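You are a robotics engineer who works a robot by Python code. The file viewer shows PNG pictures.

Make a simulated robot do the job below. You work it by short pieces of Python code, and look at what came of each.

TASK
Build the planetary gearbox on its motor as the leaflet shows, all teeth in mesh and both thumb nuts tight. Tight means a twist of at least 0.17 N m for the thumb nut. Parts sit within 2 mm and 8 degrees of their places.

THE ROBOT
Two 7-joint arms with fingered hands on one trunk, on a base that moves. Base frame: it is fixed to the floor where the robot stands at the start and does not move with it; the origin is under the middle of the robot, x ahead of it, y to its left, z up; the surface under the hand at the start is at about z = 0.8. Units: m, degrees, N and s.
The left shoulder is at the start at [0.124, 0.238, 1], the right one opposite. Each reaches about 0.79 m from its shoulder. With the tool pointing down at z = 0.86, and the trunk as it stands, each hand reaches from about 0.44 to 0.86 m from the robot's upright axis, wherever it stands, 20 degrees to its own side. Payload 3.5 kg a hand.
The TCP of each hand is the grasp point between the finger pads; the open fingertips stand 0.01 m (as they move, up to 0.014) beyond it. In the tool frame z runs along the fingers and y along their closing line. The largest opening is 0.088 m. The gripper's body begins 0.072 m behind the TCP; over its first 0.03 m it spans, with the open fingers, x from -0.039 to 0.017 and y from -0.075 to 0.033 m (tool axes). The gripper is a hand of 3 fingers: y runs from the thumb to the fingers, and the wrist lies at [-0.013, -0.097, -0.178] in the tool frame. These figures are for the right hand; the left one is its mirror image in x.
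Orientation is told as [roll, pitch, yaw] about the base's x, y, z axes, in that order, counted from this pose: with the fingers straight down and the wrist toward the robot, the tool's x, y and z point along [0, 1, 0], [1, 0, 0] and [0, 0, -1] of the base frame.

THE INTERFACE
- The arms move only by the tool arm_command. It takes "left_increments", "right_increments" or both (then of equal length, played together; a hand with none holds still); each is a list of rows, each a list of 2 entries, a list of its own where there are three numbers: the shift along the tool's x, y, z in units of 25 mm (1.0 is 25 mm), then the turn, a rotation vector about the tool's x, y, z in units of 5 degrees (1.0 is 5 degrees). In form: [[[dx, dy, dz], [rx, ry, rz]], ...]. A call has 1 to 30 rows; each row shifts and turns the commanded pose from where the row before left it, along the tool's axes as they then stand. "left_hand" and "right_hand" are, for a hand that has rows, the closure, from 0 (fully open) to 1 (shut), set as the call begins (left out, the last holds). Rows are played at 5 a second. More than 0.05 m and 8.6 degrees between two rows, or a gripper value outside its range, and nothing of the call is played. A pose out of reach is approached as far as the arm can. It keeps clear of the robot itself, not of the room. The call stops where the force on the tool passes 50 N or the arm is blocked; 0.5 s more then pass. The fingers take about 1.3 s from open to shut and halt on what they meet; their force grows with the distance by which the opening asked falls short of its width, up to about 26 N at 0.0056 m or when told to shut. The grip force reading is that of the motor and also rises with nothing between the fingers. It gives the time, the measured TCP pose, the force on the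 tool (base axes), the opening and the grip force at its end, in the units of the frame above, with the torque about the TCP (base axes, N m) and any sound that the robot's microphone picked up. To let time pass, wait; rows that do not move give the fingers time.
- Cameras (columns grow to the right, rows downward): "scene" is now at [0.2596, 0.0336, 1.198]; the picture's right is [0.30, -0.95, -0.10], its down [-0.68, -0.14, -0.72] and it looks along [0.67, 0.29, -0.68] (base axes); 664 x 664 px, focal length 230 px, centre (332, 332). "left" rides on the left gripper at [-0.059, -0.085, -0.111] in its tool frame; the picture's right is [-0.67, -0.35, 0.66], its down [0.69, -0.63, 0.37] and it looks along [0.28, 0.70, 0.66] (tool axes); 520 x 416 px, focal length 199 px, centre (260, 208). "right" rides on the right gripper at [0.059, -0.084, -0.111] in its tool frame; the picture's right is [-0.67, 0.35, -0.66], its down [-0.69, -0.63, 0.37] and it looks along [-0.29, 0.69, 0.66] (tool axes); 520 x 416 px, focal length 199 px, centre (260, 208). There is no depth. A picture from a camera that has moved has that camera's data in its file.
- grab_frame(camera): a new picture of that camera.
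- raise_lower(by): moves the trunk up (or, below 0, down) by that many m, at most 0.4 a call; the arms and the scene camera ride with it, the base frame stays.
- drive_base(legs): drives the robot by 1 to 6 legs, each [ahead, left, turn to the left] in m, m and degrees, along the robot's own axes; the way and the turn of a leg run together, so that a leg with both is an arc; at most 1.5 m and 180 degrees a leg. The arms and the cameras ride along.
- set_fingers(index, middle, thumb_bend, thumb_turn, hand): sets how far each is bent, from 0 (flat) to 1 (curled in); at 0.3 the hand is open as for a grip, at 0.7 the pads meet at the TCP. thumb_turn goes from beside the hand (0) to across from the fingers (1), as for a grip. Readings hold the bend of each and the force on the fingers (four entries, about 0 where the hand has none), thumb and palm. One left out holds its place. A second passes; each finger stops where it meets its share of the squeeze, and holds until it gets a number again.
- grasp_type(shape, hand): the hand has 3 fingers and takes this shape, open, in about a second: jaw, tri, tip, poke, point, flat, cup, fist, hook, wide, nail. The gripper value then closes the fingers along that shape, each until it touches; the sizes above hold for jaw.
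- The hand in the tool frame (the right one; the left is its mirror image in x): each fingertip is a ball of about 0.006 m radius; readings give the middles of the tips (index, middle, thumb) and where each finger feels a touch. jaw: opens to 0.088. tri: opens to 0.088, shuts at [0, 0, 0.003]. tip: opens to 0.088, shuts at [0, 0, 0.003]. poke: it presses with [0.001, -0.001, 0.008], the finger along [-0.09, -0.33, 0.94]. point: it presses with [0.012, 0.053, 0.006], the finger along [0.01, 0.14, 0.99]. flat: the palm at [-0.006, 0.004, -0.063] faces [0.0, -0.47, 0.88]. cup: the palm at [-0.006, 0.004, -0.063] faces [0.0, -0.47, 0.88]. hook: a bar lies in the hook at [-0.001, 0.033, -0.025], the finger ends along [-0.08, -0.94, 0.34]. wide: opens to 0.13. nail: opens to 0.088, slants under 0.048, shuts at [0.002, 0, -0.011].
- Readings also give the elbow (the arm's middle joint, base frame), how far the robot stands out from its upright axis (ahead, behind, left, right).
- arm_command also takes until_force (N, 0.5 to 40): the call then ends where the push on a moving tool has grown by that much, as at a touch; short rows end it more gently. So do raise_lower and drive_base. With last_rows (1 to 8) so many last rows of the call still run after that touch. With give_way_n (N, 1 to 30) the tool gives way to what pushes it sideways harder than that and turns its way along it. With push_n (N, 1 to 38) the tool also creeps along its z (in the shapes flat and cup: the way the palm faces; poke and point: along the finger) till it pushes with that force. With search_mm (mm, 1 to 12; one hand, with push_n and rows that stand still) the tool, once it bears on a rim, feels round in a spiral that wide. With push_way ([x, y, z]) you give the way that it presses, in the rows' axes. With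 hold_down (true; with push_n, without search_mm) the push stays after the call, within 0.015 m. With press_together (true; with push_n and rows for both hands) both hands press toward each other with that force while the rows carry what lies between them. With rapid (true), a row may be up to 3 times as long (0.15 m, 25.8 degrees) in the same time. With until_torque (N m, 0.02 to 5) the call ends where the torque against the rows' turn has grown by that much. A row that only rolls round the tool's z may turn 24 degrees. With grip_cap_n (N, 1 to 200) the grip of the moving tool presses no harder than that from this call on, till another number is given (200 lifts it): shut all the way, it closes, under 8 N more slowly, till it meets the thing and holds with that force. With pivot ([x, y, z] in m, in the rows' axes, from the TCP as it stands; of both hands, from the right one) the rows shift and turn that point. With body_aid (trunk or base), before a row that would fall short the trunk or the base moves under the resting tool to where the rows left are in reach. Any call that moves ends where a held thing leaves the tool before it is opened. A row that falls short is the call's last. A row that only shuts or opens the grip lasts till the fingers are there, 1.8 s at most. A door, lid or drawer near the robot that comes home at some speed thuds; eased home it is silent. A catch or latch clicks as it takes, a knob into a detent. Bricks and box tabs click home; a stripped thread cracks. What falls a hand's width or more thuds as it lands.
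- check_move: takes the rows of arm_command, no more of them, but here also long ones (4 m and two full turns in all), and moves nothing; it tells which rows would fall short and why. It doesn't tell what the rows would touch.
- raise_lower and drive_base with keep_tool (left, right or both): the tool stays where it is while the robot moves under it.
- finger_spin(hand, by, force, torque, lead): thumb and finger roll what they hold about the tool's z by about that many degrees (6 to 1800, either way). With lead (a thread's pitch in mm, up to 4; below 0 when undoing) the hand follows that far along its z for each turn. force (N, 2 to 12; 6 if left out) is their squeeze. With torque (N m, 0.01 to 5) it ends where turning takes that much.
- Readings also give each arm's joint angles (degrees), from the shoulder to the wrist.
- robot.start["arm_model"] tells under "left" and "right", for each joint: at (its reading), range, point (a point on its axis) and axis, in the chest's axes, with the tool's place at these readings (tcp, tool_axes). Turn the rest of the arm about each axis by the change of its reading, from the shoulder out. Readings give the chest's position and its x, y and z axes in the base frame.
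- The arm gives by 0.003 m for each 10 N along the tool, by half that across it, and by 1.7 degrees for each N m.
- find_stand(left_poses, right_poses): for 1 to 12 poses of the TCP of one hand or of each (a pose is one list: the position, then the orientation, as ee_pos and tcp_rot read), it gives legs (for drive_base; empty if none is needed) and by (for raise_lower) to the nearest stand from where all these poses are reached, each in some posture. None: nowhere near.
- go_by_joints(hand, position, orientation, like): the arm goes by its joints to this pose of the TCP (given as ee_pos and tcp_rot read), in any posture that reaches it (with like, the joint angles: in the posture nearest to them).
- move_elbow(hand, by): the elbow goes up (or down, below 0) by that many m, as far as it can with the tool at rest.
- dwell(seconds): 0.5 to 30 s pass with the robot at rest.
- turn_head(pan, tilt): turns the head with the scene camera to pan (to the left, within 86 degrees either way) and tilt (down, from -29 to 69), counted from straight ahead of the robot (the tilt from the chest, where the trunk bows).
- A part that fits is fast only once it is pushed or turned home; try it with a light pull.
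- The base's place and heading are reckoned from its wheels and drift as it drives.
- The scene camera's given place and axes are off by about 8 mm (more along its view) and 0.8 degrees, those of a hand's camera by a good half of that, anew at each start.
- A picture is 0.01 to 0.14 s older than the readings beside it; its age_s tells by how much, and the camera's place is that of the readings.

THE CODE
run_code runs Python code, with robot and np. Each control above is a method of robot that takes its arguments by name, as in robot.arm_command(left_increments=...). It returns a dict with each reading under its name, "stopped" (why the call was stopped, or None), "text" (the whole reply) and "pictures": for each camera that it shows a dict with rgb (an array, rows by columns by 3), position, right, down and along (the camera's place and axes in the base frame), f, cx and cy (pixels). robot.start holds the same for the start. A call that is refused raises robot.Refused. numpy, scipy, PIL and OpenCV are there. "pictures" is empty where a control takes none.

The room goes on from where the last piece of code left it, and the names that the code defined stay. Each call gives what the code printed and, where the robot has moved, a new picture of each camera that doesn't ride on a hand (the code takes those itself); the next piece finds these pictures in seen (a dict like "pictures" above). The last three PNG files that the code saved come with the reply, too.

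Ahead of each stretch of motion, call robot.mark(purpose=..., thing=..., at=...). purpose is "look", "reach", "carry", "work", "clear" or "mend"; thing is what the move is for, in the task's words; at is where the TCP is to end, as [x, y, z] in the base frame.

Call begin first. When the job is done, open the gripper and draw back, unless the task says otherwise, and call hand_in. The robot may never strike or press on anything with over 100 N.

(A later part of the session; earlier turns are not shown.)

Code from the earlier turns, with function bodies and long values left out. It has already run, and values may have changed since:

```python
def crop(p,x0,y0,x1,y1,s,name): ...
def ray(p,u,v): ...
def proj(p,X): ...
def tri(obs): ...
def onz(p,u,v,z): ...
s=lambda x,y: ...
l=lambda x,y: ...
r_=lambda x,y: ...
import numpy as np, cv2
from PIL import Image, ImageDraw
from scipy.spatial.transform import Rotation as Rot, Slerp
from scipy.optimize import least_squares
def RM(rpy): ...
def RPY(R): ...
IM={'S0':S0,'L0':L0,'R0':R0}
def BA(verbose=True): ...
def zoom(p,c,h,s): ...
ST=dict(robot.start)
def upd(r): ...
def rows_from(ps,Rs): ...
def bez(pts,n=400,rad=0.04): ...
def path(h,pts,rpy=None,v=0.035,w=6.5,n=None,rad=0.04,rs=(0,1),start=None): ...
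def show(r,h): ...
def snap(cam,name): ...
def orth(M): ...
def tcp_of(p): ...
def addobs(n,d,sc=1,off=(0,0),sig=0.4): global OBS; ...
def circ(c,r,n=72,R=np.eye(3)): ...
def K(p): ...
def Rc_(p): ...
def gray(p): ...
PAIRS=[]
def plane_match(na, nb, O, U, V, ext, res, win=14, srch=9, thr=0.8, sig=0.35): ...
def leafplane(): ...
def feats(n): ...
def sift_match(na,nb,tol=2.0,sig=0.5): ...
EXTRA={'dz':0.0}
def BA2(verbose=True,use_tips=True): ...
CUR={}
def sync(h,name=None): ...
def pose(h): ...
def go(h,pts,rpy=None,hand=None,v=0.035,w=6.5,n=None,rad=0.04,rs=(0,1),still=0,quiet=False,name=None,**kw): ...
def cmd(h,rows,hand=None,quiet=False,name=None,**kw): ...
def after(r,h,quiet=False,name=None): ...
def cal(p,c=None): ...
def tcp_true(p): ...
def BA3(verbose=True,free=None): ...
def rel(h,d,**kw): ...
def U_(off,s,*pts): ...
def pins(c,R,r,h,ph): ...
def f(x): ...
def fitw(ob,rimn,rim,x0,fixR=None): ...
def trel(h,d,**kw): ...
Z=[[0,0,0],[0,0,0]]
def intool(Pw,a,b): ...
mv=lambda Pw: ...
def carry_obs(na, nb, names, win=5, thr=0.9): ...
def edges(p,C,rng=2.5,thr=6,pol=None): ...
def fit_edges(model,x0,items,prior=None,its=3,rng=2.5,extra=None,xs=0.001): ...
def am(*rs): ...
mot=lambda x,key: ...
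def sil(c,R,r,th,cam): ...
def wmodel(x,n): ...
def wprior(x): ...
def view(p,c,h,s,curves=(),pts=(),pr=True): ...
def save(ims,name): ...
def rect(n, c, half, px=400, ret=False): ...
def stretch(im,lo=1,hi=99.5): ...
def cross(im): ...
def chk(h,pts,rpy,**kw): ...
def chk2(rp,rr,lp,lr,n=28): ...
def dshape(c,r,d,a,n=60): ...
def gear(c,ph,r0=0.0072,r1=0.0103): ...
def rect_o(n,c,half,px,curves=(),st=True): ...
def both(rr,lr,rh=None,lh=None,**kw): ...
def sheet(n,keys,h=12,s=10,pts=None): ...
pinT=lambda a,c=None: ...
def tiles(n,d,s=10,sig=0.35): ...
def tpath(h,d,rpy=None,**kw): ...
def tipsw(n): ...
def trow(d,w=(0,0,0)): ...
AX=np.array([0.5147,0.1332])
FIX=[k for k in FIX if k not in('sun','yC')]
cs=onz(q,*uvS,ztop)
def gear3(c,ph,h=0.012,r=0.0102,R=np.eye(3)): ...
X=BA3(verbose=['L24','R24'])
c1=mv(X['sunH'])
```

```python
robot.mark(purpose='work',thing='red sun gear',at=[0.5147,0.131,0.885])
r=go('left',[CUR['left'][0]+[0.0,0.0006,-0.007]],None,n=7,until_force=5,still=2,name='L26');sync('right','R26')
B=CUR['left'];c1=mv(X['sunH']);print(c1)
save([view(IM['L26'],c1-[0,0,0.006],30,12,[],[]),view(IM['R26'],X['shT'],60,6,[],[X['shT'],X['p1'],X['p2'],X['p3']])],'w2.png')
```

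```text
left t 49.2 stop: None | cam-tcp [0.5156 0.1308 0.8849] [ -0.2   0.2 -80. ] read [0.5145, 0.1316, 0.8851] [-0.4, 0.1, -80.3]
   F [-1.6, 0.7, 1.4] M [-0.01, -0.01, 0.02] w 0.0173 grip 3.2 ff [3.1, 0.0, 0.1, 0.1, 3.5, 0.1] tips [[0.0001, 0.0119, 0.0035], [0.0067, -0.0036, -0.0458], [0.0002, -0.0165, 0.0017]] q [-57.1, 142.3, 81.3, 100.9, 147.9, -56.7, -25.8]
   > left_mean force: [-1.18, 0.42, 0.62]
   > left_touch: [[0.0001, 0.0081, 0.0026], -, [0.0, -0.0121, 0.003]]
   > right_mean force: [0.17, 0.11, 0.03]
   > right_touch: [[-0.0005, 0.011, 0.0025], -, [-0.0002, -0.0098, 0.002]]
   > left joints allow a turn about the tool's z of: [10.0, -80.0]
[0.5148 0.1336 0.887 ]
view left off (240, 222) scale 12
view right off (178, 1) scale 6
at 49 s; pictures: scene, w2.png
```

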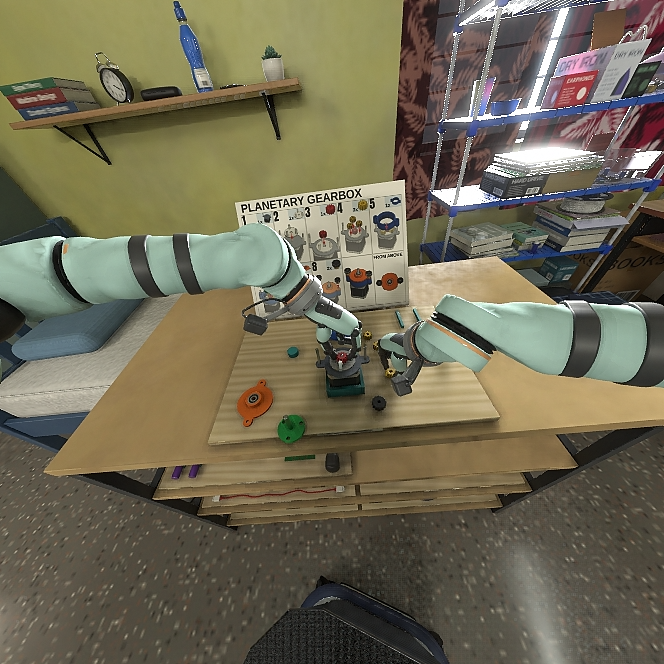

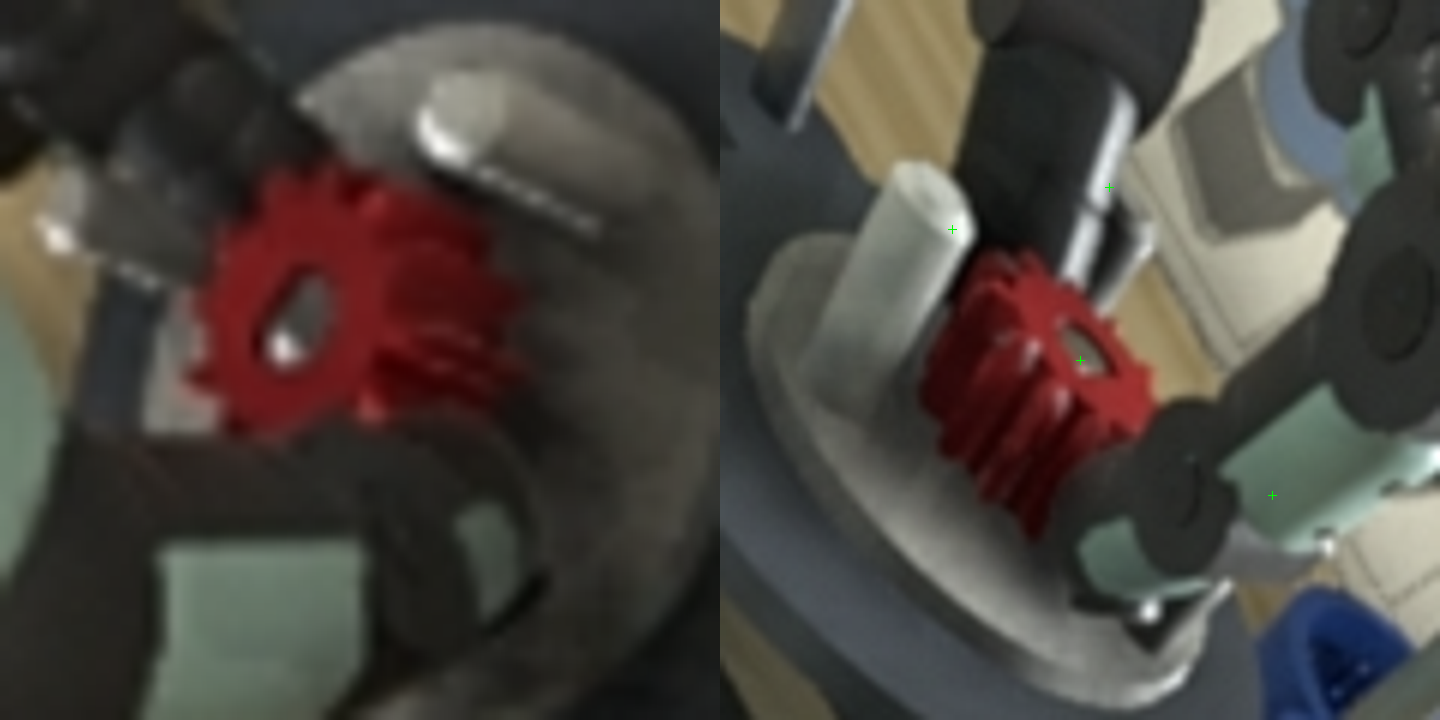

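```python
RC=(X['lugN']+X['lugF'])/2;print(RC,np.degrees(np.arctan2(*(X['lugF']-X['lugN'])[1::-1])))
p0=CUR['left'][0]
rows=[Z,Z]+path('left',[[p0[0],p0[1],0.94],[RC[0],RC[1],0.94],[RC[0],RC[1],0.875]],[0,0,-100],v=0.028,rad=0.035,rs=(0.25,0.95))
c=robot.check_move(left_increments=rows)['text'].split('\n')[0];print(len(rows),c)
if c.startswith('every row'):
    robot.mark(purpose='clear',thing='red sun gear',at=[float(RC[0]),float(RC[1]),0.875])
    r=cmd('left',rows,hand=0.73,name='L27');sync('right','R27');snap('scene','S27')
    save([IM['L27']['rgb'].repeat(2,0).repeat(2,1)],'l.png')
    save([view(IM['L27'],X['shT'],45,9),view(IM['R27'],X['shT'],60,7)],'w.png')
```

```text
[0.6497 0.1854 0.836 ] 26.25137586186207
14 left hand would fall short: row 7, 8, 9, 10, 11, 12, 13 (row 7: joint 2 at its end (1 is at the shoulder); short by 0.007 m and 1.0 degrees; another posture of the arm reaches the last pose; with body_aid the robot looks for a place from which the rows are in reach)
at 49 s; pictures: scene
```

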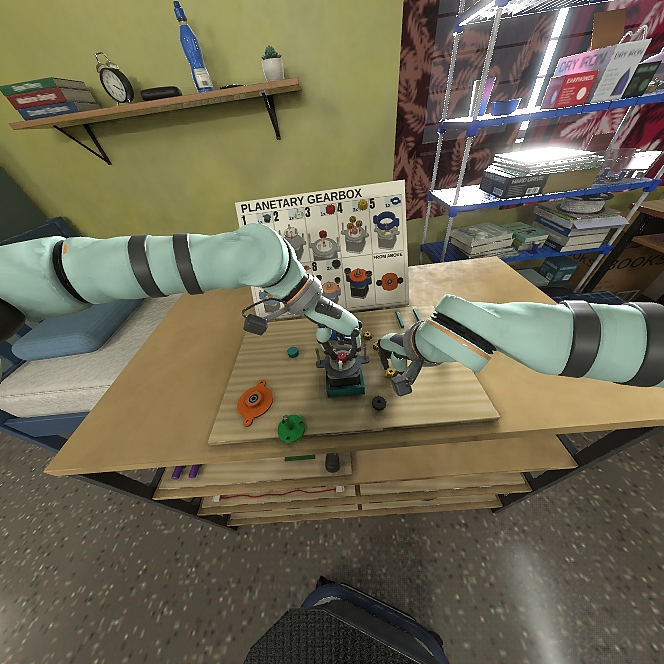

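```python
def seq(h,legs):
    rows=[];st=pose(h)
    for pts,rpy,n,rs in legs:
        rows+=path(h,pts,rpy,n=n,rs=rs,start=st);st=(np.array(pts[-1],float),RM(rpy))
    return rows
for py in (-100,-90,-80,-70,-60):
    rows=seq('left',[([[p0[0],p0[1],0.94],[RC[0],RC[1],0.94],[RC[0],RC[1],0.83]],[0,0,py],12,(0.25,0.8)),([[RC[0],RC[1],0.95],[AX[0],AX[1],0.95],[AX[0],AX[1],0.89]],[0,0,py+85],18,(0.1,0.85))])
    print(py,robot.check_move(left_increments=rows)['text'].split('\n')[0])
AM=robot.start['arm_model']
def fk(h,q):
    m=AM[h];p=np.array(m['tcp']);R=np.array(m['tool_axes']).T;el=np.array(m['point'][3])
    for j in range(6,-1,-1):
        Rj=Rot.from_rotvec(np.array(m['axis'][j])/np.linalg.norm(m['axis'][j])*np.radians(q[j]-m['at'][j])).as_matrix();o=np.array(m['point'][j])
        p=o+Rj@(p-o);R=Rj@R
        if j<3: el=o+Rj@(el-o)
    C=np.array(ST['chest axes']).T;c=np.array(ST['chest position'])
    return c+C@p,C@R,c+C@el
def ik(h,p,rpy,q0,wq=0.0003):
    rg=np.array(AM[h]['range']);Rt=RM(rpy)
    def f(q):
        a,R,_=fk(h,q);return np.r_[(a-p)*100,Rot.from_matrix(orth(R@Rt.T)).as_rotvec()*20,(q-q0)*wq]
    so=least_squares(f,np.clip(q0,rg[:,0]+3,rg[:,1]-3),bounds=(rg[:,0]+2,rg[:,1]-2));return so.x,np.abs(so.fun[:6]).max()
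print(fk('left',ST['left_joint angles'])[0],ST['left_elbow'])
for q0 in (np.array(ST['left_joint angles']),np.array([120,60,-95,100,148,-57,-25.])):
  for p,y in (([0.5147,0.131,0.94],-80),([0.65,0.185,0.83],-100),([0.65,0.185,0.83],-70),([0.5147,0.133,0.89],-15),([0.5147,0.133,0.89],15),([0.396,0.195,0.84],-40),([0.423,0.286,0.82],-60)):
    q,e=ik('left',np.array(p),[0,0,y],q0);print(p,y,np.round(q),round(e,3),np.round(fk('left',q)[2],2))
```

```text
-100 left hand would fall short: row 5, 6, 7, 8, 9, 11, 25, 26, 27 (row 5: joint 2 at its end (1 is at the shoulder); short by 0.024 m and 3.0 degrees; another posture of the arm reaches the last pose; with body_aid the robot looks for a place from which the rows are in reach)
-90 left hand would fall short: row 5, 6, 7, 8, 9, 11, 26, 27 (row 5: joint 2 at its end (1 is at the shoulder); short by 0.023 m and 1.0 degrees; another posture of the arm reaches the last pose; with body_aid the robot looks for a place from which the rows are in reach)
-80 left hand would fall short: row 5, 6, 7, 8, 11, 27, 30 (row 5: joint 2 at its end (1 is at the shoulder); short by 0.019 m and 0.0 degrees; another posture of the arm reaches the last pose; with body_aid the robot looks for a place from which the rows are in reach)
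-70 left hand would fall short: row 5, 6, 7, 8, 12 (row 5: joint 2 at its end (1 is at the shoulder); short by 0.015 m and 1.0 degrees; another posture of the arm reaches the last pose; with body_aid the robot looks for a place from which the rows are in reach)
-60 left hand would fall short: row 5, 6, 7, 8, 12 (row 5: joint 2 at its end (1 is at the shoulder); short by 0.01 m and 1.0 degrees; another posture of the arm reaches the last pose; with body_aid the robot looks for a place from which the rows are in reach)
[0.5136 0.1288 0.8889] [0.3069, 0.4272, 1.1093]
[0.5147, 0.131, 0.94] -80 [-52. 141.  83.  98. 153. -65. -22.] 0.0 [0.3  0.42 1.13]
[0.65, 0.185, 0.83] -100 [-64. 145.  76.  81. 162. -59. -68.] 5.17 [0.32 0.42 1.09]
[0.65, 0.185, 0.83] -70 [-64. 145.  74.  83. 153. -44. -44.] 3.173 [0.32 0.42 1.09]
[0.5147, 0.133, 0.89] -15 [-49. 142.  78. 121.  93. -66.  88.] 0.0 [0.3  0.42 1.13]
[0.5147, 0.133, 0.89] 15 [-57. 145.  90. 122.  98. -94. 126.] 1.278 [0.32 0.41 1.12]
[0.396, 0.195, 0.84] -40 [-64. 116.  81. 142.  88. -48.  50.] 0.451 [0.2  0.51 1.1 ]
[0.423, 0.286, 0.82] -60 [-64. 108.  71. 125. 129. -44. -24.] 0.0 [0.16 0.52 1.09]
[0.5147, 0.131, 0.94] -80 [127.  79. -95. 109. 148. -61. -18.] 0.0 [0.32 0.44 1.13]
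[0.65, 0.185, 0.83] -100 [102.  54. -80.  55. 162. -94. -54.] 0.0 [0.41 0.36 1.03]
[0.65, 0.185, 0.83] -70 [109.  65. -95.  77. 150. -58. -36.] 0.0 [0.38 0.41 1.07]
[0.5147, 0.133, 0.89] -15 [124.  77. -94. 130.  90. -73.  94.] 0.0 [0.33 0.43 1.13]
[0.5147, 0.133, 0.89] 15 [ 143.   64. -113.  128.   98.  -84.  134.] 0.0 [0.34 0.37 1.19]
[0.396, 0.195, 0.84] -40 [ 156.   97. -145.  142.   92.  -37.   40.] 1.973 [0.22 0.49 1.14]
[0.423, 0.286, 0.82] -60 [ 110.  114. -104.  132.  127.  -43.  -23.] 0.0 [0.16 0.52 1.09]
at 49 s; pictures: scene
```

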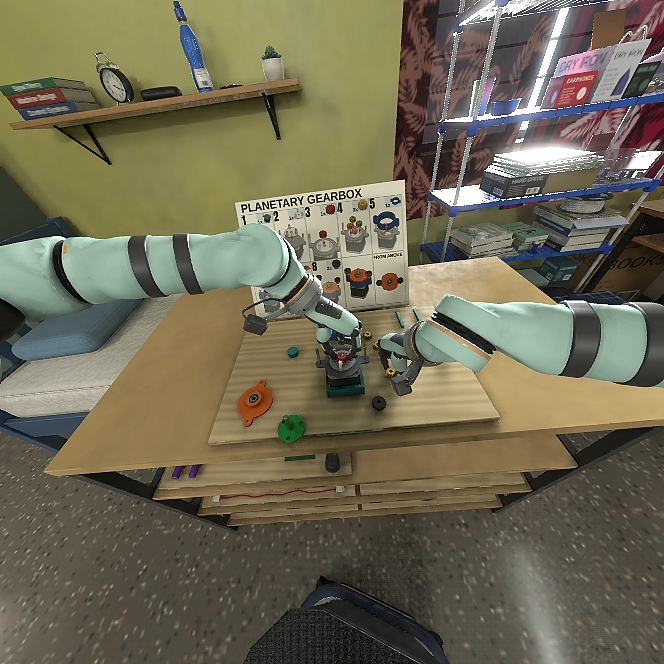

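```python
qa,_=ik('left',np.array([0.505,0.15,0.96]),[0,0,-80],np.array(ST['left_joint angles']))
for tgt,y,q0 in (([0.65,0.185,0.90],-90,[105,58,-85,62,160,-85,-50.]),([0.62,0.21,0.95],-85,[115,66,-90,80,155,-70,-35.]),([0.55,0.25,0.97],-80,[120,80,-95,100,150,-60,-25.])):
    qb,e=ik('left',np.array(tgt),[0,0,y],np.array(q0));print(np.round(qa),np.round(qb),e)
    for t in np.linspace(0,1,9):
        p,R,el=fk('left',qa+(qb-qa)*t);print('  ',np.round(p,3),np.round(RPY(orth(R))),np.round(el,2))
```

```text
[-50. 138.  84.  99. 156. -69. -21.] [109.  59. -82.  61. 162. -91. -41.] 6.893214180120395e-06
   [0.505 0.15  0.96 ] [  0.  -0. -80.] [0.29 0.44 1.13]
   [0.536 0.262 1.   ] [  8.   1. -67.] [0.23 0.47 1.15]
   [0.539 0.366 1.02 ] [ 10.  -3. -56.] [0.19 0.5  1.13]
   [0.536 0.435 1.002] [  7. -10. -50.] [0.17 0.52 1.09]
   [0.548 0.453 0.955] [  0. -15. -48.] [0.18 0.53 1.04]
   [0.578 0.415 0.906] [ -5. -18. -53.] [0.23 0.52 1.  ]
   [0.611 0.338 0.878] [ -7. -18. -63.] [0.29 0.49 0.99]
   [0.635 0.251 0.876] [ -5. -12. -77.] [0.35 0.44 1.01]
   [0.65  0.185 0.9  ] [  0.   0. -90.] [0.39 0.38 1.07]
[-50. 138.  84.  99. 156. -69. -21.] [114.  69. -82.  72. 162. -90. -33.] 1.8854968055567663e-05
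   [0.505 0.15  0.96 ] [  0.  -0. -80.] [0.29 0.44 1.13]
   [0.53  0.248 0.998] [  7.   2. -69.] [0.24 0.46 1.15]
   [0.533 0.339 1.023] [ 10.  -1. -59.] [0.19 0.49 1.14]
   [0.53  0.403 1.017] [  8.  -7. -52.] [0.17 0.51 1.11]
   [0.538 0.424 0.986] [  3. -12. -51.] [0.18 0.53 1.07]
   [0.562 0.398 0.952] [ -3. -15. -55.] [0.22 0.52 1.03]
   [0.589 0.338 0.931] [ -5. -15. -63.] [0.27 0.5  1.02]
   [0.609 0.266 0.93 ] [ -4. -10. -75.] [0.32 0.47 1.04]
   [0.62 0.21 0.95] [  0.   0. -85.] [0.36 0.42 1.09]
[-50. 138.  84.  99. 156. -69. -21.] [120.  87. -89.  93. 162. -84. -29.] 1.7624288275829276e-05
   [0.505 0.15  0.96 ] [  0.  -0. -80.] [0.29 0.44 1.13]
   [0.52  0.228 0.99 ] [  7.   4. -71.] [0.24 0.45 1.16]
   [0.521 0.301 1.013] [ 10.   3. -63.] [0.2  0.48 1.16]
   [0.516 0.355 1.018] [ 10.  -1. -57.] [0.17 0.5  1.14]
   [0.516 0.378 1.004] [  6.  -6. -56.] [0.17 0.51 1.11]
   [0.525 0.368 0.983] [  2.  -9. -58.] [0.19 0.52 1.08]
   [0.538 0.332 0.967] [ -1. -10. -64.] [0.22 0.51 1.07]
   [0.547 0.286 0.963] [ -1.  -7. -72.] [0.26 0.5  1.08]
   [0.55 0.25 0.97] [  0.   0. -80.] [0.29 0.47 1.12]
at 49 s; pictures: none, as the robot has not moved
```

```python
robot.mark(purpose='clear',thing='red sun gear',at=[0.505,0.15,0.96])
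rows=[Z,Z]+path('left',[[p0[0],p0[1],0.925],[0.505,0.15,0.96]],None,v=0.022,rad=0.02)
c=robot.check_move(left_increments=rows)['text'].split('\n')[0];print(len(rows),c)
if c.startswith('every row'):
    r=cmd('left',rows,hand=0.73,name='L27')
    qb,e=ik('left',np.array([0.61,0.27,0.935]),[0,0,-70],np.array([112,78,-95,85,150,-60,-30.]));print(qb,e)
    robot.mark(purpose='reach',thing='blue ring gear',at=[0.61,0.27,0.935])
    r=after(robot.go_by_joints(hand='left',position=[0.61,0.27,0.935],orientation=[0,0,-70],like=[float(a) for a in qb]),'left',name='L28')
    sync('right','R28');snap('scene','S28')
    save([view(IM['L27'],X['shT'],40,7),view(IM['L28'],X['shT'],30,9),view(IM['R28'],X['shT'],56,5)],'w.png')
```

```text
7 every row is in reach
left t 51.9 stop: None | cam-tcp [0.5047 0.1489 0.9605] [ -0.3   0.1 -80.2] read [0.5059, 0.1492, 0.9597] [-0.3, 0.1, -80.3]
   F [0.3, -0.9, -0.8] M [0.03, -0.01, 0.0] w 0.0248 grip 0.1 ff [0.0, 0.1, 0.1, 0.0, 0.0, 0.1] tips [[-0.0001, 0.018, 0.0027], [0.0078, -0.0032, -0.0399], [-0.0013, -0.0187, 0.002]] q [-48.5, 137.9, 82.9, 99.3, 156.6, -69.2, -20.6]
   > right_touch: [[-0.0003, 0.0105, 0.0031], -, [-0.0005, -0.0084, 0.0019]]
   > left joints allow a turn about the tool's z of: [20.0, -90.0]
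[117.4106  80.9439 -92.7819  81.1111 158.3952 -76.6498 -31.3821] 7.971436254828859e-06
left t 55.9 stop: None | cam-tcp [0.6115 0.2704 0.9351] [ -0.3  -0.  -70.2] read [0.6123, 0.2705, 0.9351] [-0.2, 0.0, -70.1]
   F [0.7, 0.7, -0.6] M [-0.02, 0.0, 0.03] w 0.0248 grip 0.1 ff [0.0, 0.0, 0.0, 0.0, 0.0, 0.0] tips [[-0.0001, 0.018, 0.0027], [0.0078, -0.0032, -0.0399], [-0.0013, -0.0187, 0.002]] q [113.5, 80.8, -86.9, 81.3, 156.3, -78.5, -29.0]
   > right_touch: [[0.0008, 0.0109, 0.0029], -, [0.0, -0.0085, 0.0014]]
view left off (259, 217) scale 7
view left off (320, 78) scale 9
view right off (182, 5) scale 5
at 56 s; pictures: scene, w.png
```

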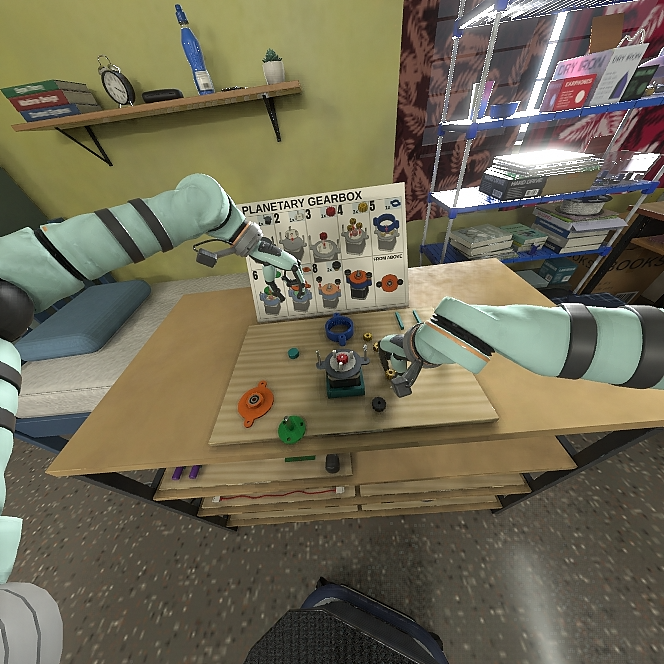

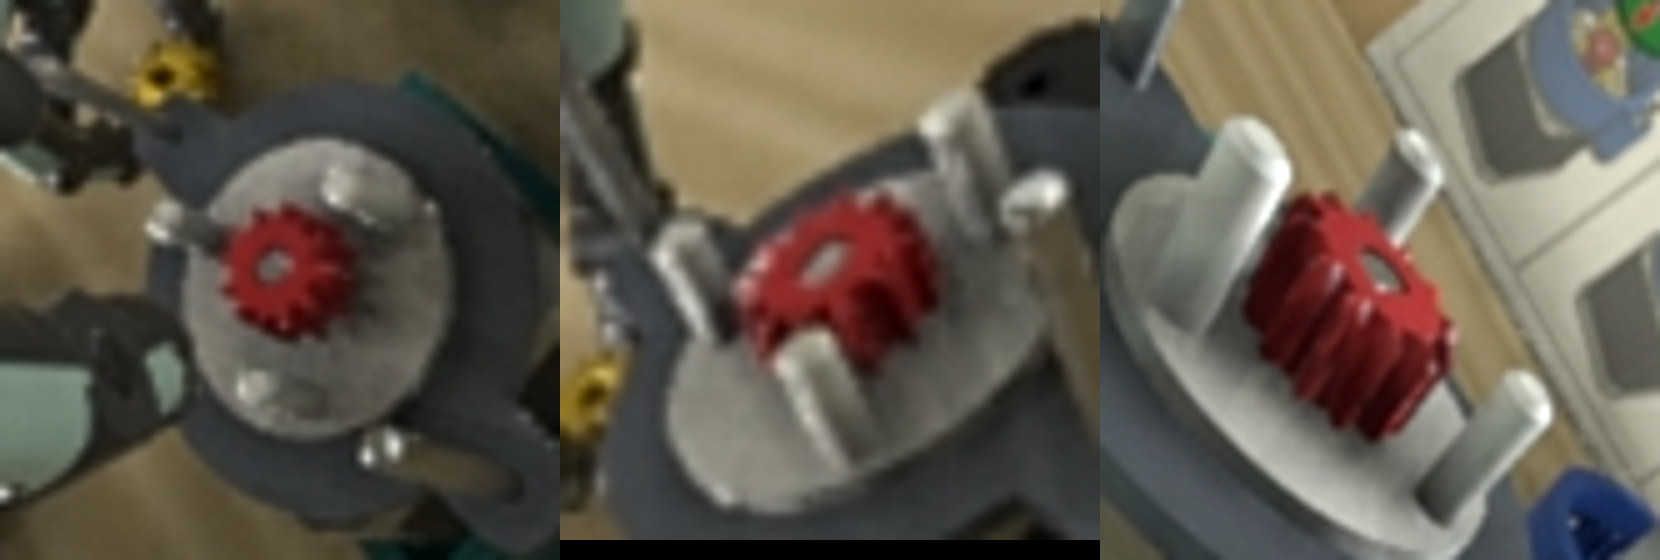

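```python
import random
def prune(nmax=120):
    global PAIRS
    g={}
    for p in PAIRS: g.setdefault((p[0],p[2]),[]).append(p)
    PAIRS=[q for v in g.values() for q in (v if len(v)<=nmax else random.sample(v,nmax))]
def link(n,refs,tol=3):
    c=[sift_match(a,n,tol=tol) for a in refs];prune();print('links',n,c)
link('R28',['R20']);link('L27',['L23','L24','R15']);link('L28',['L23','L27','R15','R19'])
addobs('R28',{'q3':(152,143),'q1':(318,157),'q2':(428,392),'sunT':(280,270)},5,(182,5),0.5)
addobs('L27',{'q3':(340,183),'q2':(163,222),'q1':(253,386),'sunT':(273,265),'sL':(378,450)},7,(259,217),0.4)
addobs('L28',{'q2':(117,245),'q3':(385,112),'q1':(243,352),'sunT':(263,262),'sL':(473,198)},9,(320,78),0.4)
X=BA3(verbose=['L27','L28','R28'])
def pinang(ks):
    pc=sum(X[k] for k in ks)/3;print('pin centre',pc,[round(float(np.degrees(np.arctan2(*(X[k]-pc)[1::-1]))),1) for k in ks],[round(np.hypot(*(X[k]-pc)[:2]),4) for k in ks]);return pc
pinang(['q1','q2','q3']);print(X['sunT'],X['shT'])
c=X['sunT']
save([rect_o(n,c,0.013,500,[dshape(c,0.0032,0.0021,-66),gear(c,-66)]) for n in ('L27','L28')]+[view(IM['R28'],c-[0,0,0.005],30,9,[gear3(c,-66)])],'w.png')
```

```text
links R28 [524]
links L27 [561, 437, 14]
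links L28 [174, 175, 49, 11]
scene [ 2.7 -1.9  4. ] [ 0.22 -0.79 -0.41] sd [0.7 0.9 0.8] [0.08 0.08 0.08]
left [-1.1 -0.6 -0.9] [ 0.54  0.31 -0.29] sd [0.6 0.5 0.7] [0.07 0.06 0.07]
right [4.  0.5 4.1] [ 0.18 -0.25  0.39] sd [0.6 0.4 0.7] [0.07 0.07 0.08]
dz -0.0 named rms 0.36380993407806117 pairs 4785 0.20091744336050818 tips [-0.2 -0.4  0.2 -0.   0.  -0.2  0.3  0.8  0.4  0.2 -0.7 -0.8 -0.6  0.8  0.4 -0.  -1.  -0.5 -0.9 -1.7]
  L27 [ 0.4  1.1 -0.9] [ 0.02  0.04 -0.05] [0.505  0.15   0.9595]
  L28 [-1.4  1.1 -0.3] [-0.11 -0.08  0.31] [0.6106 0.2717 0.935 ]
  R28 [ 0.1 -0.3  0.2] [ 0.08 -0.12 -0.03] [0.5481 0.0479 0.8231]
pin centre [0.5147 0.1331 0.892 ] [69.1, -49.0, -169.9] [np.float64(0.0179), np.float64(0.0178), np.float64(0.0184)]
[0.514  0.1332 0.8876] [0.5142 0.1331 0.8867]
view right off (202, 37) scale 9
at 56 s; pictures: w.png
```

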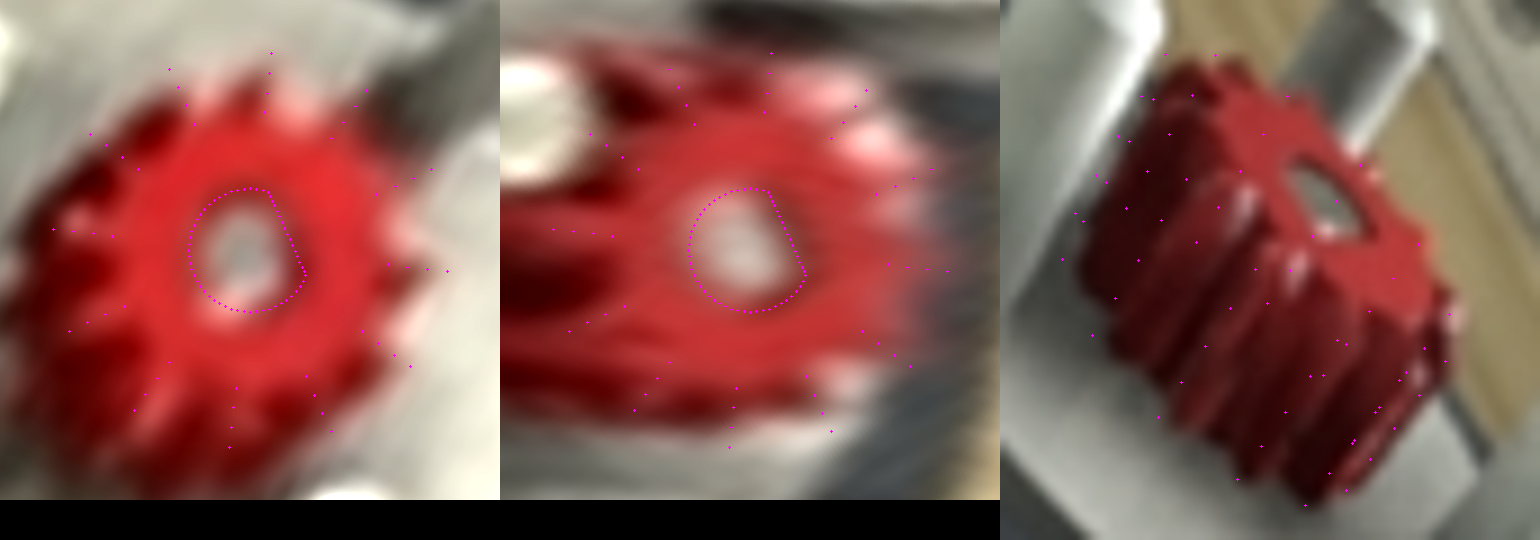

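```python
PC=np.array([0.5147,0.1331,0.892])
pin=lambda a:PC+0.018*np.array([np.cos(np.radians(a)),np.sin(np.radians(a)),0])
sync('right');p0=CUR['right'][0];yaw=56
tg=np.r_[pin(-50)[:2],0.912]-RM([0,0,yaw])@np.array([0,0.0008,0])
rows=path('right',[[p0[0],p0[1],0.935],[tg[0],tg[1],0.938],tg],[0,0,yaw],v=0.024,rad=0.03,rs=(0.2,0.9))
c=robot.check_move(right_increments=rows)['text'].split('\n')[0];print(len(rows),c)
if c.startswith('every row'):
    robot.mark(purpose='carry',thing='yellow planet gear',at=[float(tg[0]),float(tg[1]),0.886])
    r=cmd('right',rows,name='R29');sync('left','L29')
    link('R29',['R20','R15','R18']);link('L29',['L27','L23'])
    print(carry_obs('L28','L29',['sL','q1','q3','sunT']))
    X=BA3(verbose=['R29','L29'])
    pt_,Rt=tcp_true(IM['R29']);g=pt_+Rt@[0,0.0008,-0.0012]
    save([view(IM['R29'],g-[0,0,0.015],40,11,[gear(g,11)],[g,X['q1'],X['q2'],X['q3'],X['sunT'],X['sL'],X['sR']]),view(IM['L29'],g-[0,0,0.015],36,12,[gear(g,11)],[g,X['q1'],X['q2'],X['q3'],X['sunT'],X['sL'],X['sR']])],'w.png')
```

```text
11 every row is in reach
right t 58.6 stop: None | cam-tcp [0.5246 0.1178 0.913 ] [ 0.1 -0.3 56. ] read [0.5245, 0.1179, 0.9119] [0.1, -0.1, 56.0]
   F [0.6, 0.3, 0.0] M [0.03, 0.02, 0.04] w 0.0167 grip 6.9 ff [6.7, 0.1, 0.0, 0.0, 6.2, 0.0] tips [[-0.0003, 0.0147, 0.0029], [-0.0066, -0.0026, -0.0493], [-0.0002, -0.0134, 0.0016]] q [120.5, 36.0, -78.7, 95.1, -113.6, 65.2, -162.1]
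   > right_touch: [[-0.0006, 0.0112, 0.0031], -, [-0.0005, -0.0087, 0.0025]]
   > right joints allow a turn about the tool's z of: [90.0, 0.0]
links R29 [108, 43, 38]
links L29 [200, 176]
3
scene [ 2.8 -2.   3.9] [ 0.22 -0.79 -0.41] sd [0.7 0.9 0.8] [0.08 0.08 0.07]
left [-1.  -0.6 -1. ] [ 0.54  0.32 -0.29] sd [0.6 0.5 0.7] [0.07 0.06 0.07]
right [4.1 0.6 4.2] [ 0.18 -0.25  0.39] sd [0.6 0.4 0.7] [0.07 0.07 0.07]
dz -0.0 named rms 0.3632872981076728 pairs 5214 0.20426081278604782 tips [-0.3 -0.5  0.2 -0.1  0.  -0.2  0.3  0.8  0.4  0.3 -0.7 -0.9 -0.7  0.7  0.3 -0.1 -1.1 -0.6 -1.  -1.6]
  L29 [-0.8  0.8  0.2] [ 0.07  0.09 -0.01] [0.6103 0.2713 0.9352]
  R29 [ 0.5  0.2 -0.6] [-0.03  0.01 -0.01] [0.5251 0.1179 0.9123]
view right off (200, 210) scale 11
view left off (294, 65) scale 12
at 59 s; pictures: scene, w.png
```

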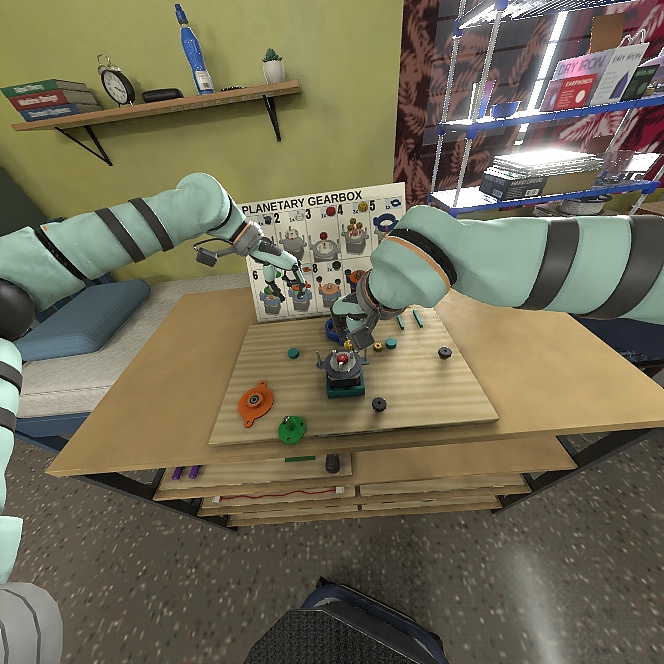

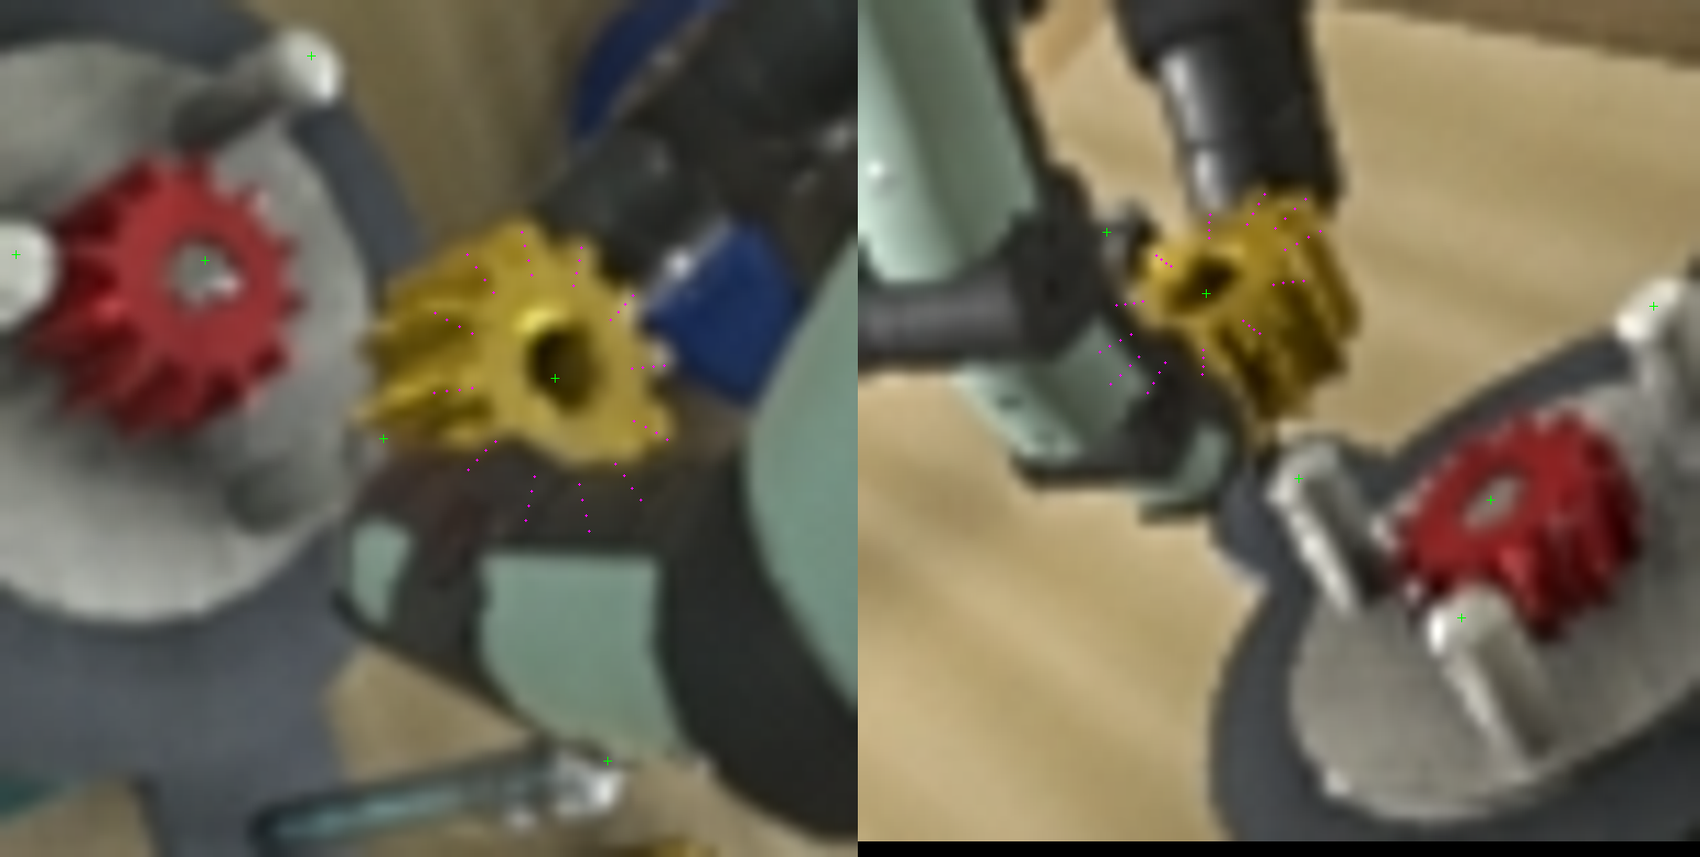

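```python
def save(ims,name):
    H=max(i.shape[0] for i in ims)
    im=Image.fromarray(np.hstack([np.pad(i,((0,H-i.shape[0]),(0,0),(0,0))) for i in ims]))
    if im.width>1800: print('RESIZED',1800/im.width);im=im.resize((1800,int(im.height*1800/im.width)),Image.LANCZOS)
    im.save(name)
addobs('R29',{'q1':(305,69),'sunT':(201,273),'sR':(592,776),'H29':(559,363)},10.72,(200,210),0.3)
addobs('L29',{'H29':(1204-858,283),'q2':(1303-858,470),'q1':(1466-858,612),'q3':(1650-858,305),'sunT':(1494-858,501)},11.70,(294,65),0.3)
X=BA3(verbose=['R29','L29'])
pinang(['q1','q2','q3']);g=X['H29'];pt_,Rt=tcp_true(IM['R29']);print(g,X['q2'],Rt.T@(g-pt_),[(a,b,np.round(c,1)) for a,b,c in EXTRA['res'] if a in('L29','R29')])
save([rect_o('R29',g,0.013,450,[gear(g,11),circ(g,0.004,24)]),rect_o('R29',X['sunT'],0.013,450,[gear(X['sunT'],-66)]),view(IM['R29'],g-[0,0,0.005],22,10,[gear3(g,11)]),view(IM['L29'],g-[0,0,0.005],16,14,[gear3(g,11)])],'w.png')
```

```text
scene [ 2.9 -2.   4.1] [ 0.21 -0.79 -0.41] sd [0.7 0.9 0.8] [0.08 0.08 0.07]
left [-1.  -0.6 -0.9] [ 0.53  0.33 -0.29] sd [0.6 0.5 0.7] [0.07 0.06 0.07]
right [4.1 0.5 4.3] [ 0.17 -0.26  0.4 ] sd [0.6 0.4 0.7] [0.07 0.07 0.07]
dz -0.0 named rms 0.36313876859376704 pairs 5214 0.2046408069454389 tips [-0.3 -0.5  0.2 -0.  -0.  -0.2  0.2  0.8  0.4  0.2 -0.7 -0.8 -0.7  0.8  0.3 -0.  -1.1 -0.5 -1.1 -1.6]
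  L29 [-0.5  0.9  0.1] [ 0.07  0.08 -0.01] [0.6106 0.2714 0.9351]
  R29 [0.5 0.8 0.3] [-0.08  0.1  -0.06] [0.525  0.1183 0.913 ]
pin centre [0.5147 0.1328 0.8918] [69.3, -49.3, -170.0] [np.float64(0.0178), np.float64(0.0178), np.float64(0.0182)]
[0.5255 0.1199 0.9149] [0.5263 0.1193 0.8918] [ 0.0005  0.0016 -0.0019] [('R29', 'q1', array([-0. , -0.1])), ('R29', 'sunT', array([-0.1, -0. ])), ('R29', 'sR', array([ 0.5, -0.2])), ('R29', 'H29', array([0.1, 0. ])), ('L29', 'H29', array([0.2, 0. ])), ('L29', 'q2', array([-0.1,  0.3])), ('L29', 'q1', array([-0.2,  0.2])), ('L29', 'q3', array([ 0.4, -0.2])), ('L29', 'sunT', array([-0.1, -0.3]))]
view right off (226, 224) scale 10
view left off (310, 77) scale 14
at 59 s; pictures: w.png
```

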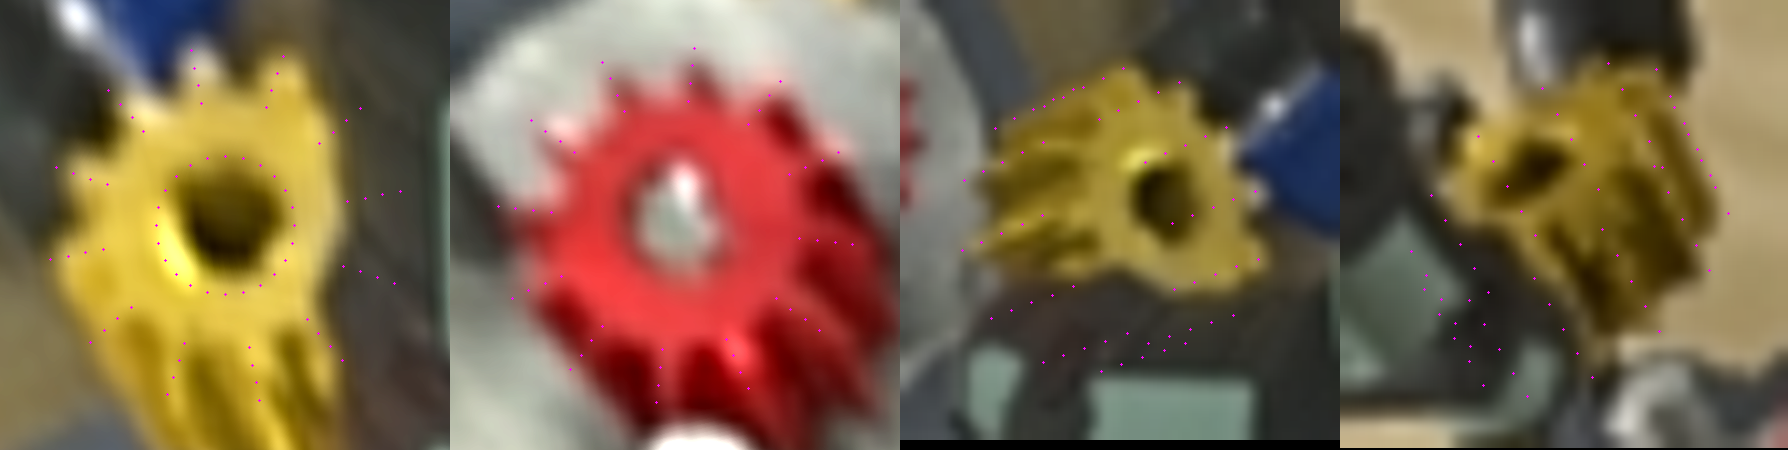

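```python
def insert(h,dxy,dz1,dz2,f=3,name=None,rpy=None,**kw):
    p0,R0_=CUR[h];a=p0+[dxy[0],dxy[1],-dz1]
    rows=path(h,[a],rpy,n=max(2,int(np.ceil(dz1/0.004))))
    n2=max(2,int(np.ceil(dz2/0.0025)));Rz=R0_ if rpy is None else RM(rpy)
    rows+=[trow(Rz.T@np.array([0,0,-dz2/n2]))]*n2
    return cmd(h,rows,name=name,until_force=f,**kw)
r=insert('right',(0.0008,-0.0006),0.009,0.0180,name='R30');sync('left','L30')
save([view(IM['R30'],X['sunT'],40,11),view(IM['L30'],X['sunT'],36,12)],'w.png')
```

```text
right t 61.1 stop: None | cam-tcp [0.527  0.1193 0.8864] [ 0.2 -0.2 56. ] read [0.5268, 0.1186, 0.8865] [0.2, -0.1, 56.0]
   F [-0.2, -0.3, 1.2] M [0.0, -0.02, 0.02] w 0.0165 grip 7.4 ff [6.9, 0.0, 0.1, 0.1, 6.4, 0.0] tips [[0.0005, 0.0141, 0.0032], [-0.0066, -0.0026, -0.0493], [-0.0002, -0.0134, 0.0016]] q [118.0, 35.3, -80.2, 95.9, -116.3, 62.9, -159.9]
   > right_touch: [[-0.0001, 0.0115, 0.003], -, [0.0004, -0.0093, 0.0019]]
   > right joints allow a turn about the tool's z of: [90.0, 0.0]
view right off (195, 186) scale 11
view left off (313, 72) scale 12
at 61 s; pictures: scene, w.png
```

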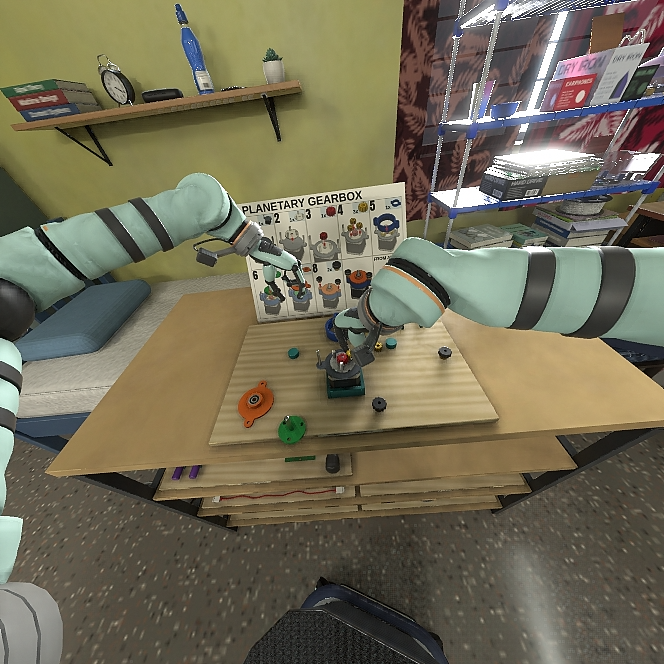

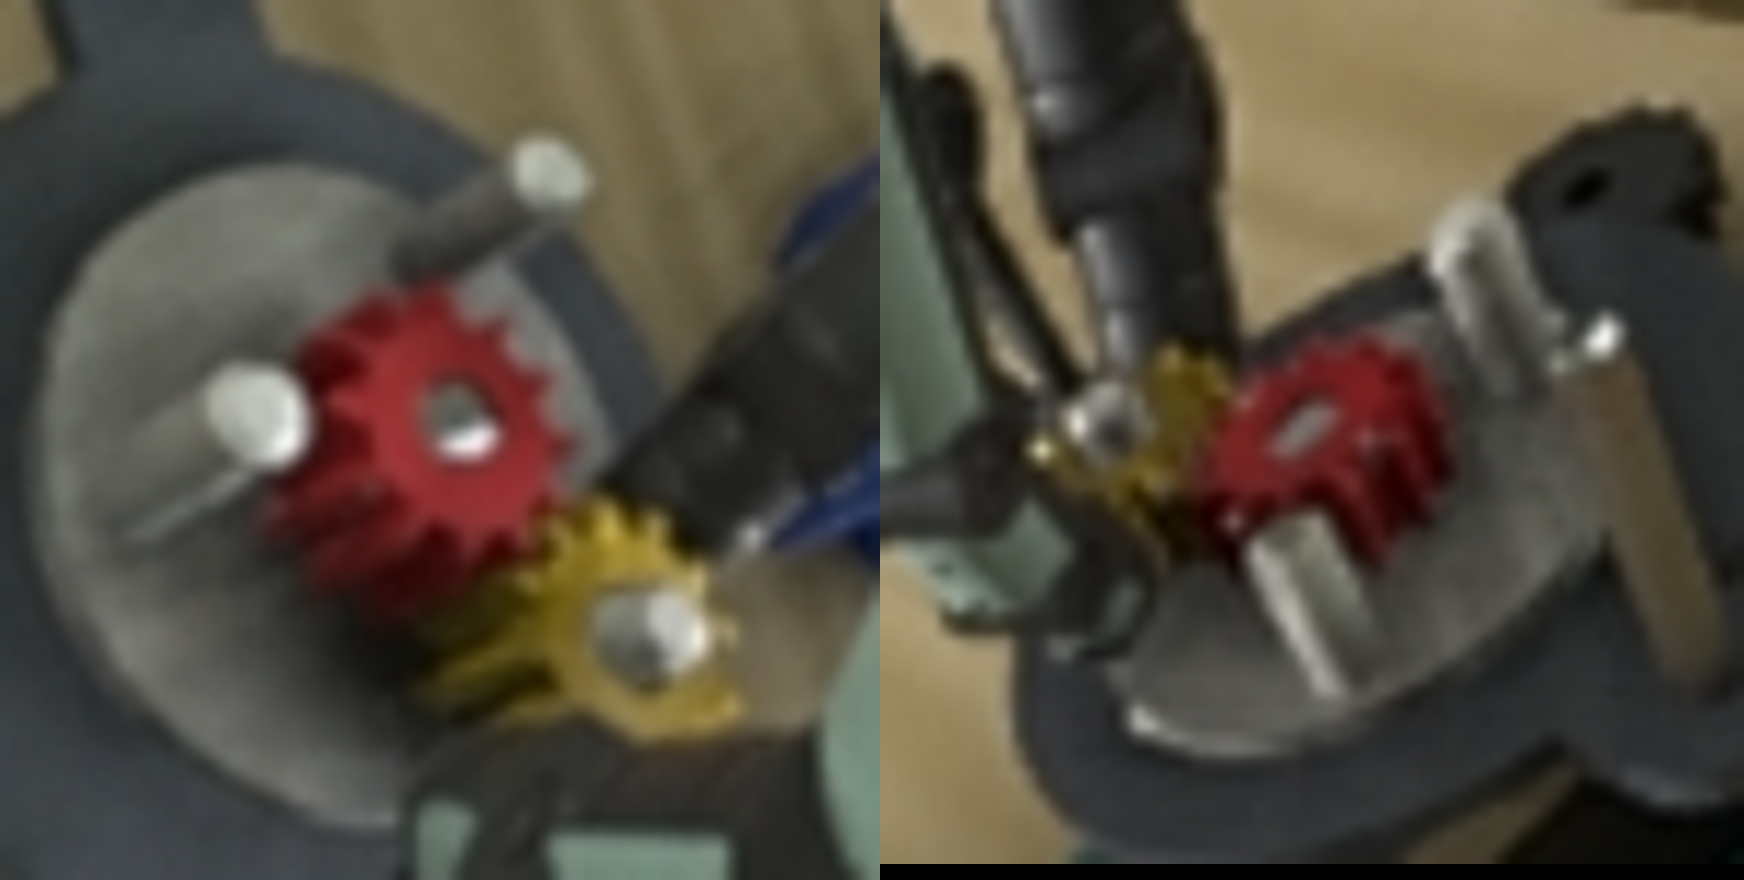

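```python
p0=CUR['right'][0];g=X['yB']
rows=[Z,Z]+path('right',[[p0[0],p0[1],0.935],[g[0],g[1],0.93],[g[0],g[1],0.842]],[0,0,7.5],v=0.026,rad=0.035,rs=(0.2,0.85))
c=robot.check_move(right_increments=rows)['text'].split('\n')[0];print(len(rows),c)
if c.startswith('every row'):
    robot.mark(purpose='reach',thing='yellow planet gear',at=[float(g[0]),float(g[1]),0.823])
    r=cmd('right',rows,hand=0.65,name='R31');snap('scene','S31')
    link('R31',['R19','R11','R29','R18'])
    X=BA3(verbose=['R31'])
    save([IM['R31']['rgb'].repeat(2,0).repeat(2,1)],'r.png')
    save(sheet('R31',['yB','yA','tealR','lugN','sR','sunT','q1']),'w.png')
```

```text
18 every row is in reach
right t 65.9 stop: None | cam-tcp [0.6129 0.0855 0.8422] [-0.3 -0.4  7.7] read [0.614, 0.0853, 0.8419] [-0.2, -0.5, 7.9]
   F [0.5, 0.0, -0.2] M [0.01, -0.04, 0.02] w 0.0306 grip 0.2 ff [0.0, 0.1, 0.0, 0.0, 0.1, 0.1] tips [[-0.0003, 0.0208, 0.0033], [-0.0064, -0.0029, -0.0399], [0.0005, -0.0217, 0.0028]] q [121.3, 27.2, -91.8, 82.5, -135.0, 79.3, -120.0]
   > right joints allow a turn about the tool's z of: [50.0, -40.0]
links R31 [290, 94, 0, 127]
scene [ 2.8 -2.1  4.1] [ 0.21 -0.79 -0.4 ] sd [0.7 0.9 0.8] [0.08 0.08 0.07]
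left [-1.1 -0.7 -0.9] [ 0.53  0.33 -0.28] sd [0.6 0.5 0.7] [0.07 0.06 0.07]
right [4.1 0.5 4.3] [ 0.16 -0.26  0.4 ] sd [0.6 0.4 0.7] [0.07 0.07 0.07]
dz -0.0001 named rms 0.3632616615365911 pairs 5548 0.20573548644792564 tips [-0.3 -0.5  0.2 -0.  -0.  -0.2  0.2  0.7  0.4  0.2 -0.7 -0.8 -0.7  0.8  0.3 -0.  -1.1 -0.5 -1.1 -1.6]
  R31 [ 0.7 -0.7 -0.5] [ 0.01  0.   -0.04] [0.6136 0.0847 0.8416]
yB (223, 238); yA (218, 193); tealR (252, 246); lugN (154, 147); sR (226, 414); sunT (-56, 359); q1 (-92, 252);
at 66 s; pictures: scene, r.png, w.png
```

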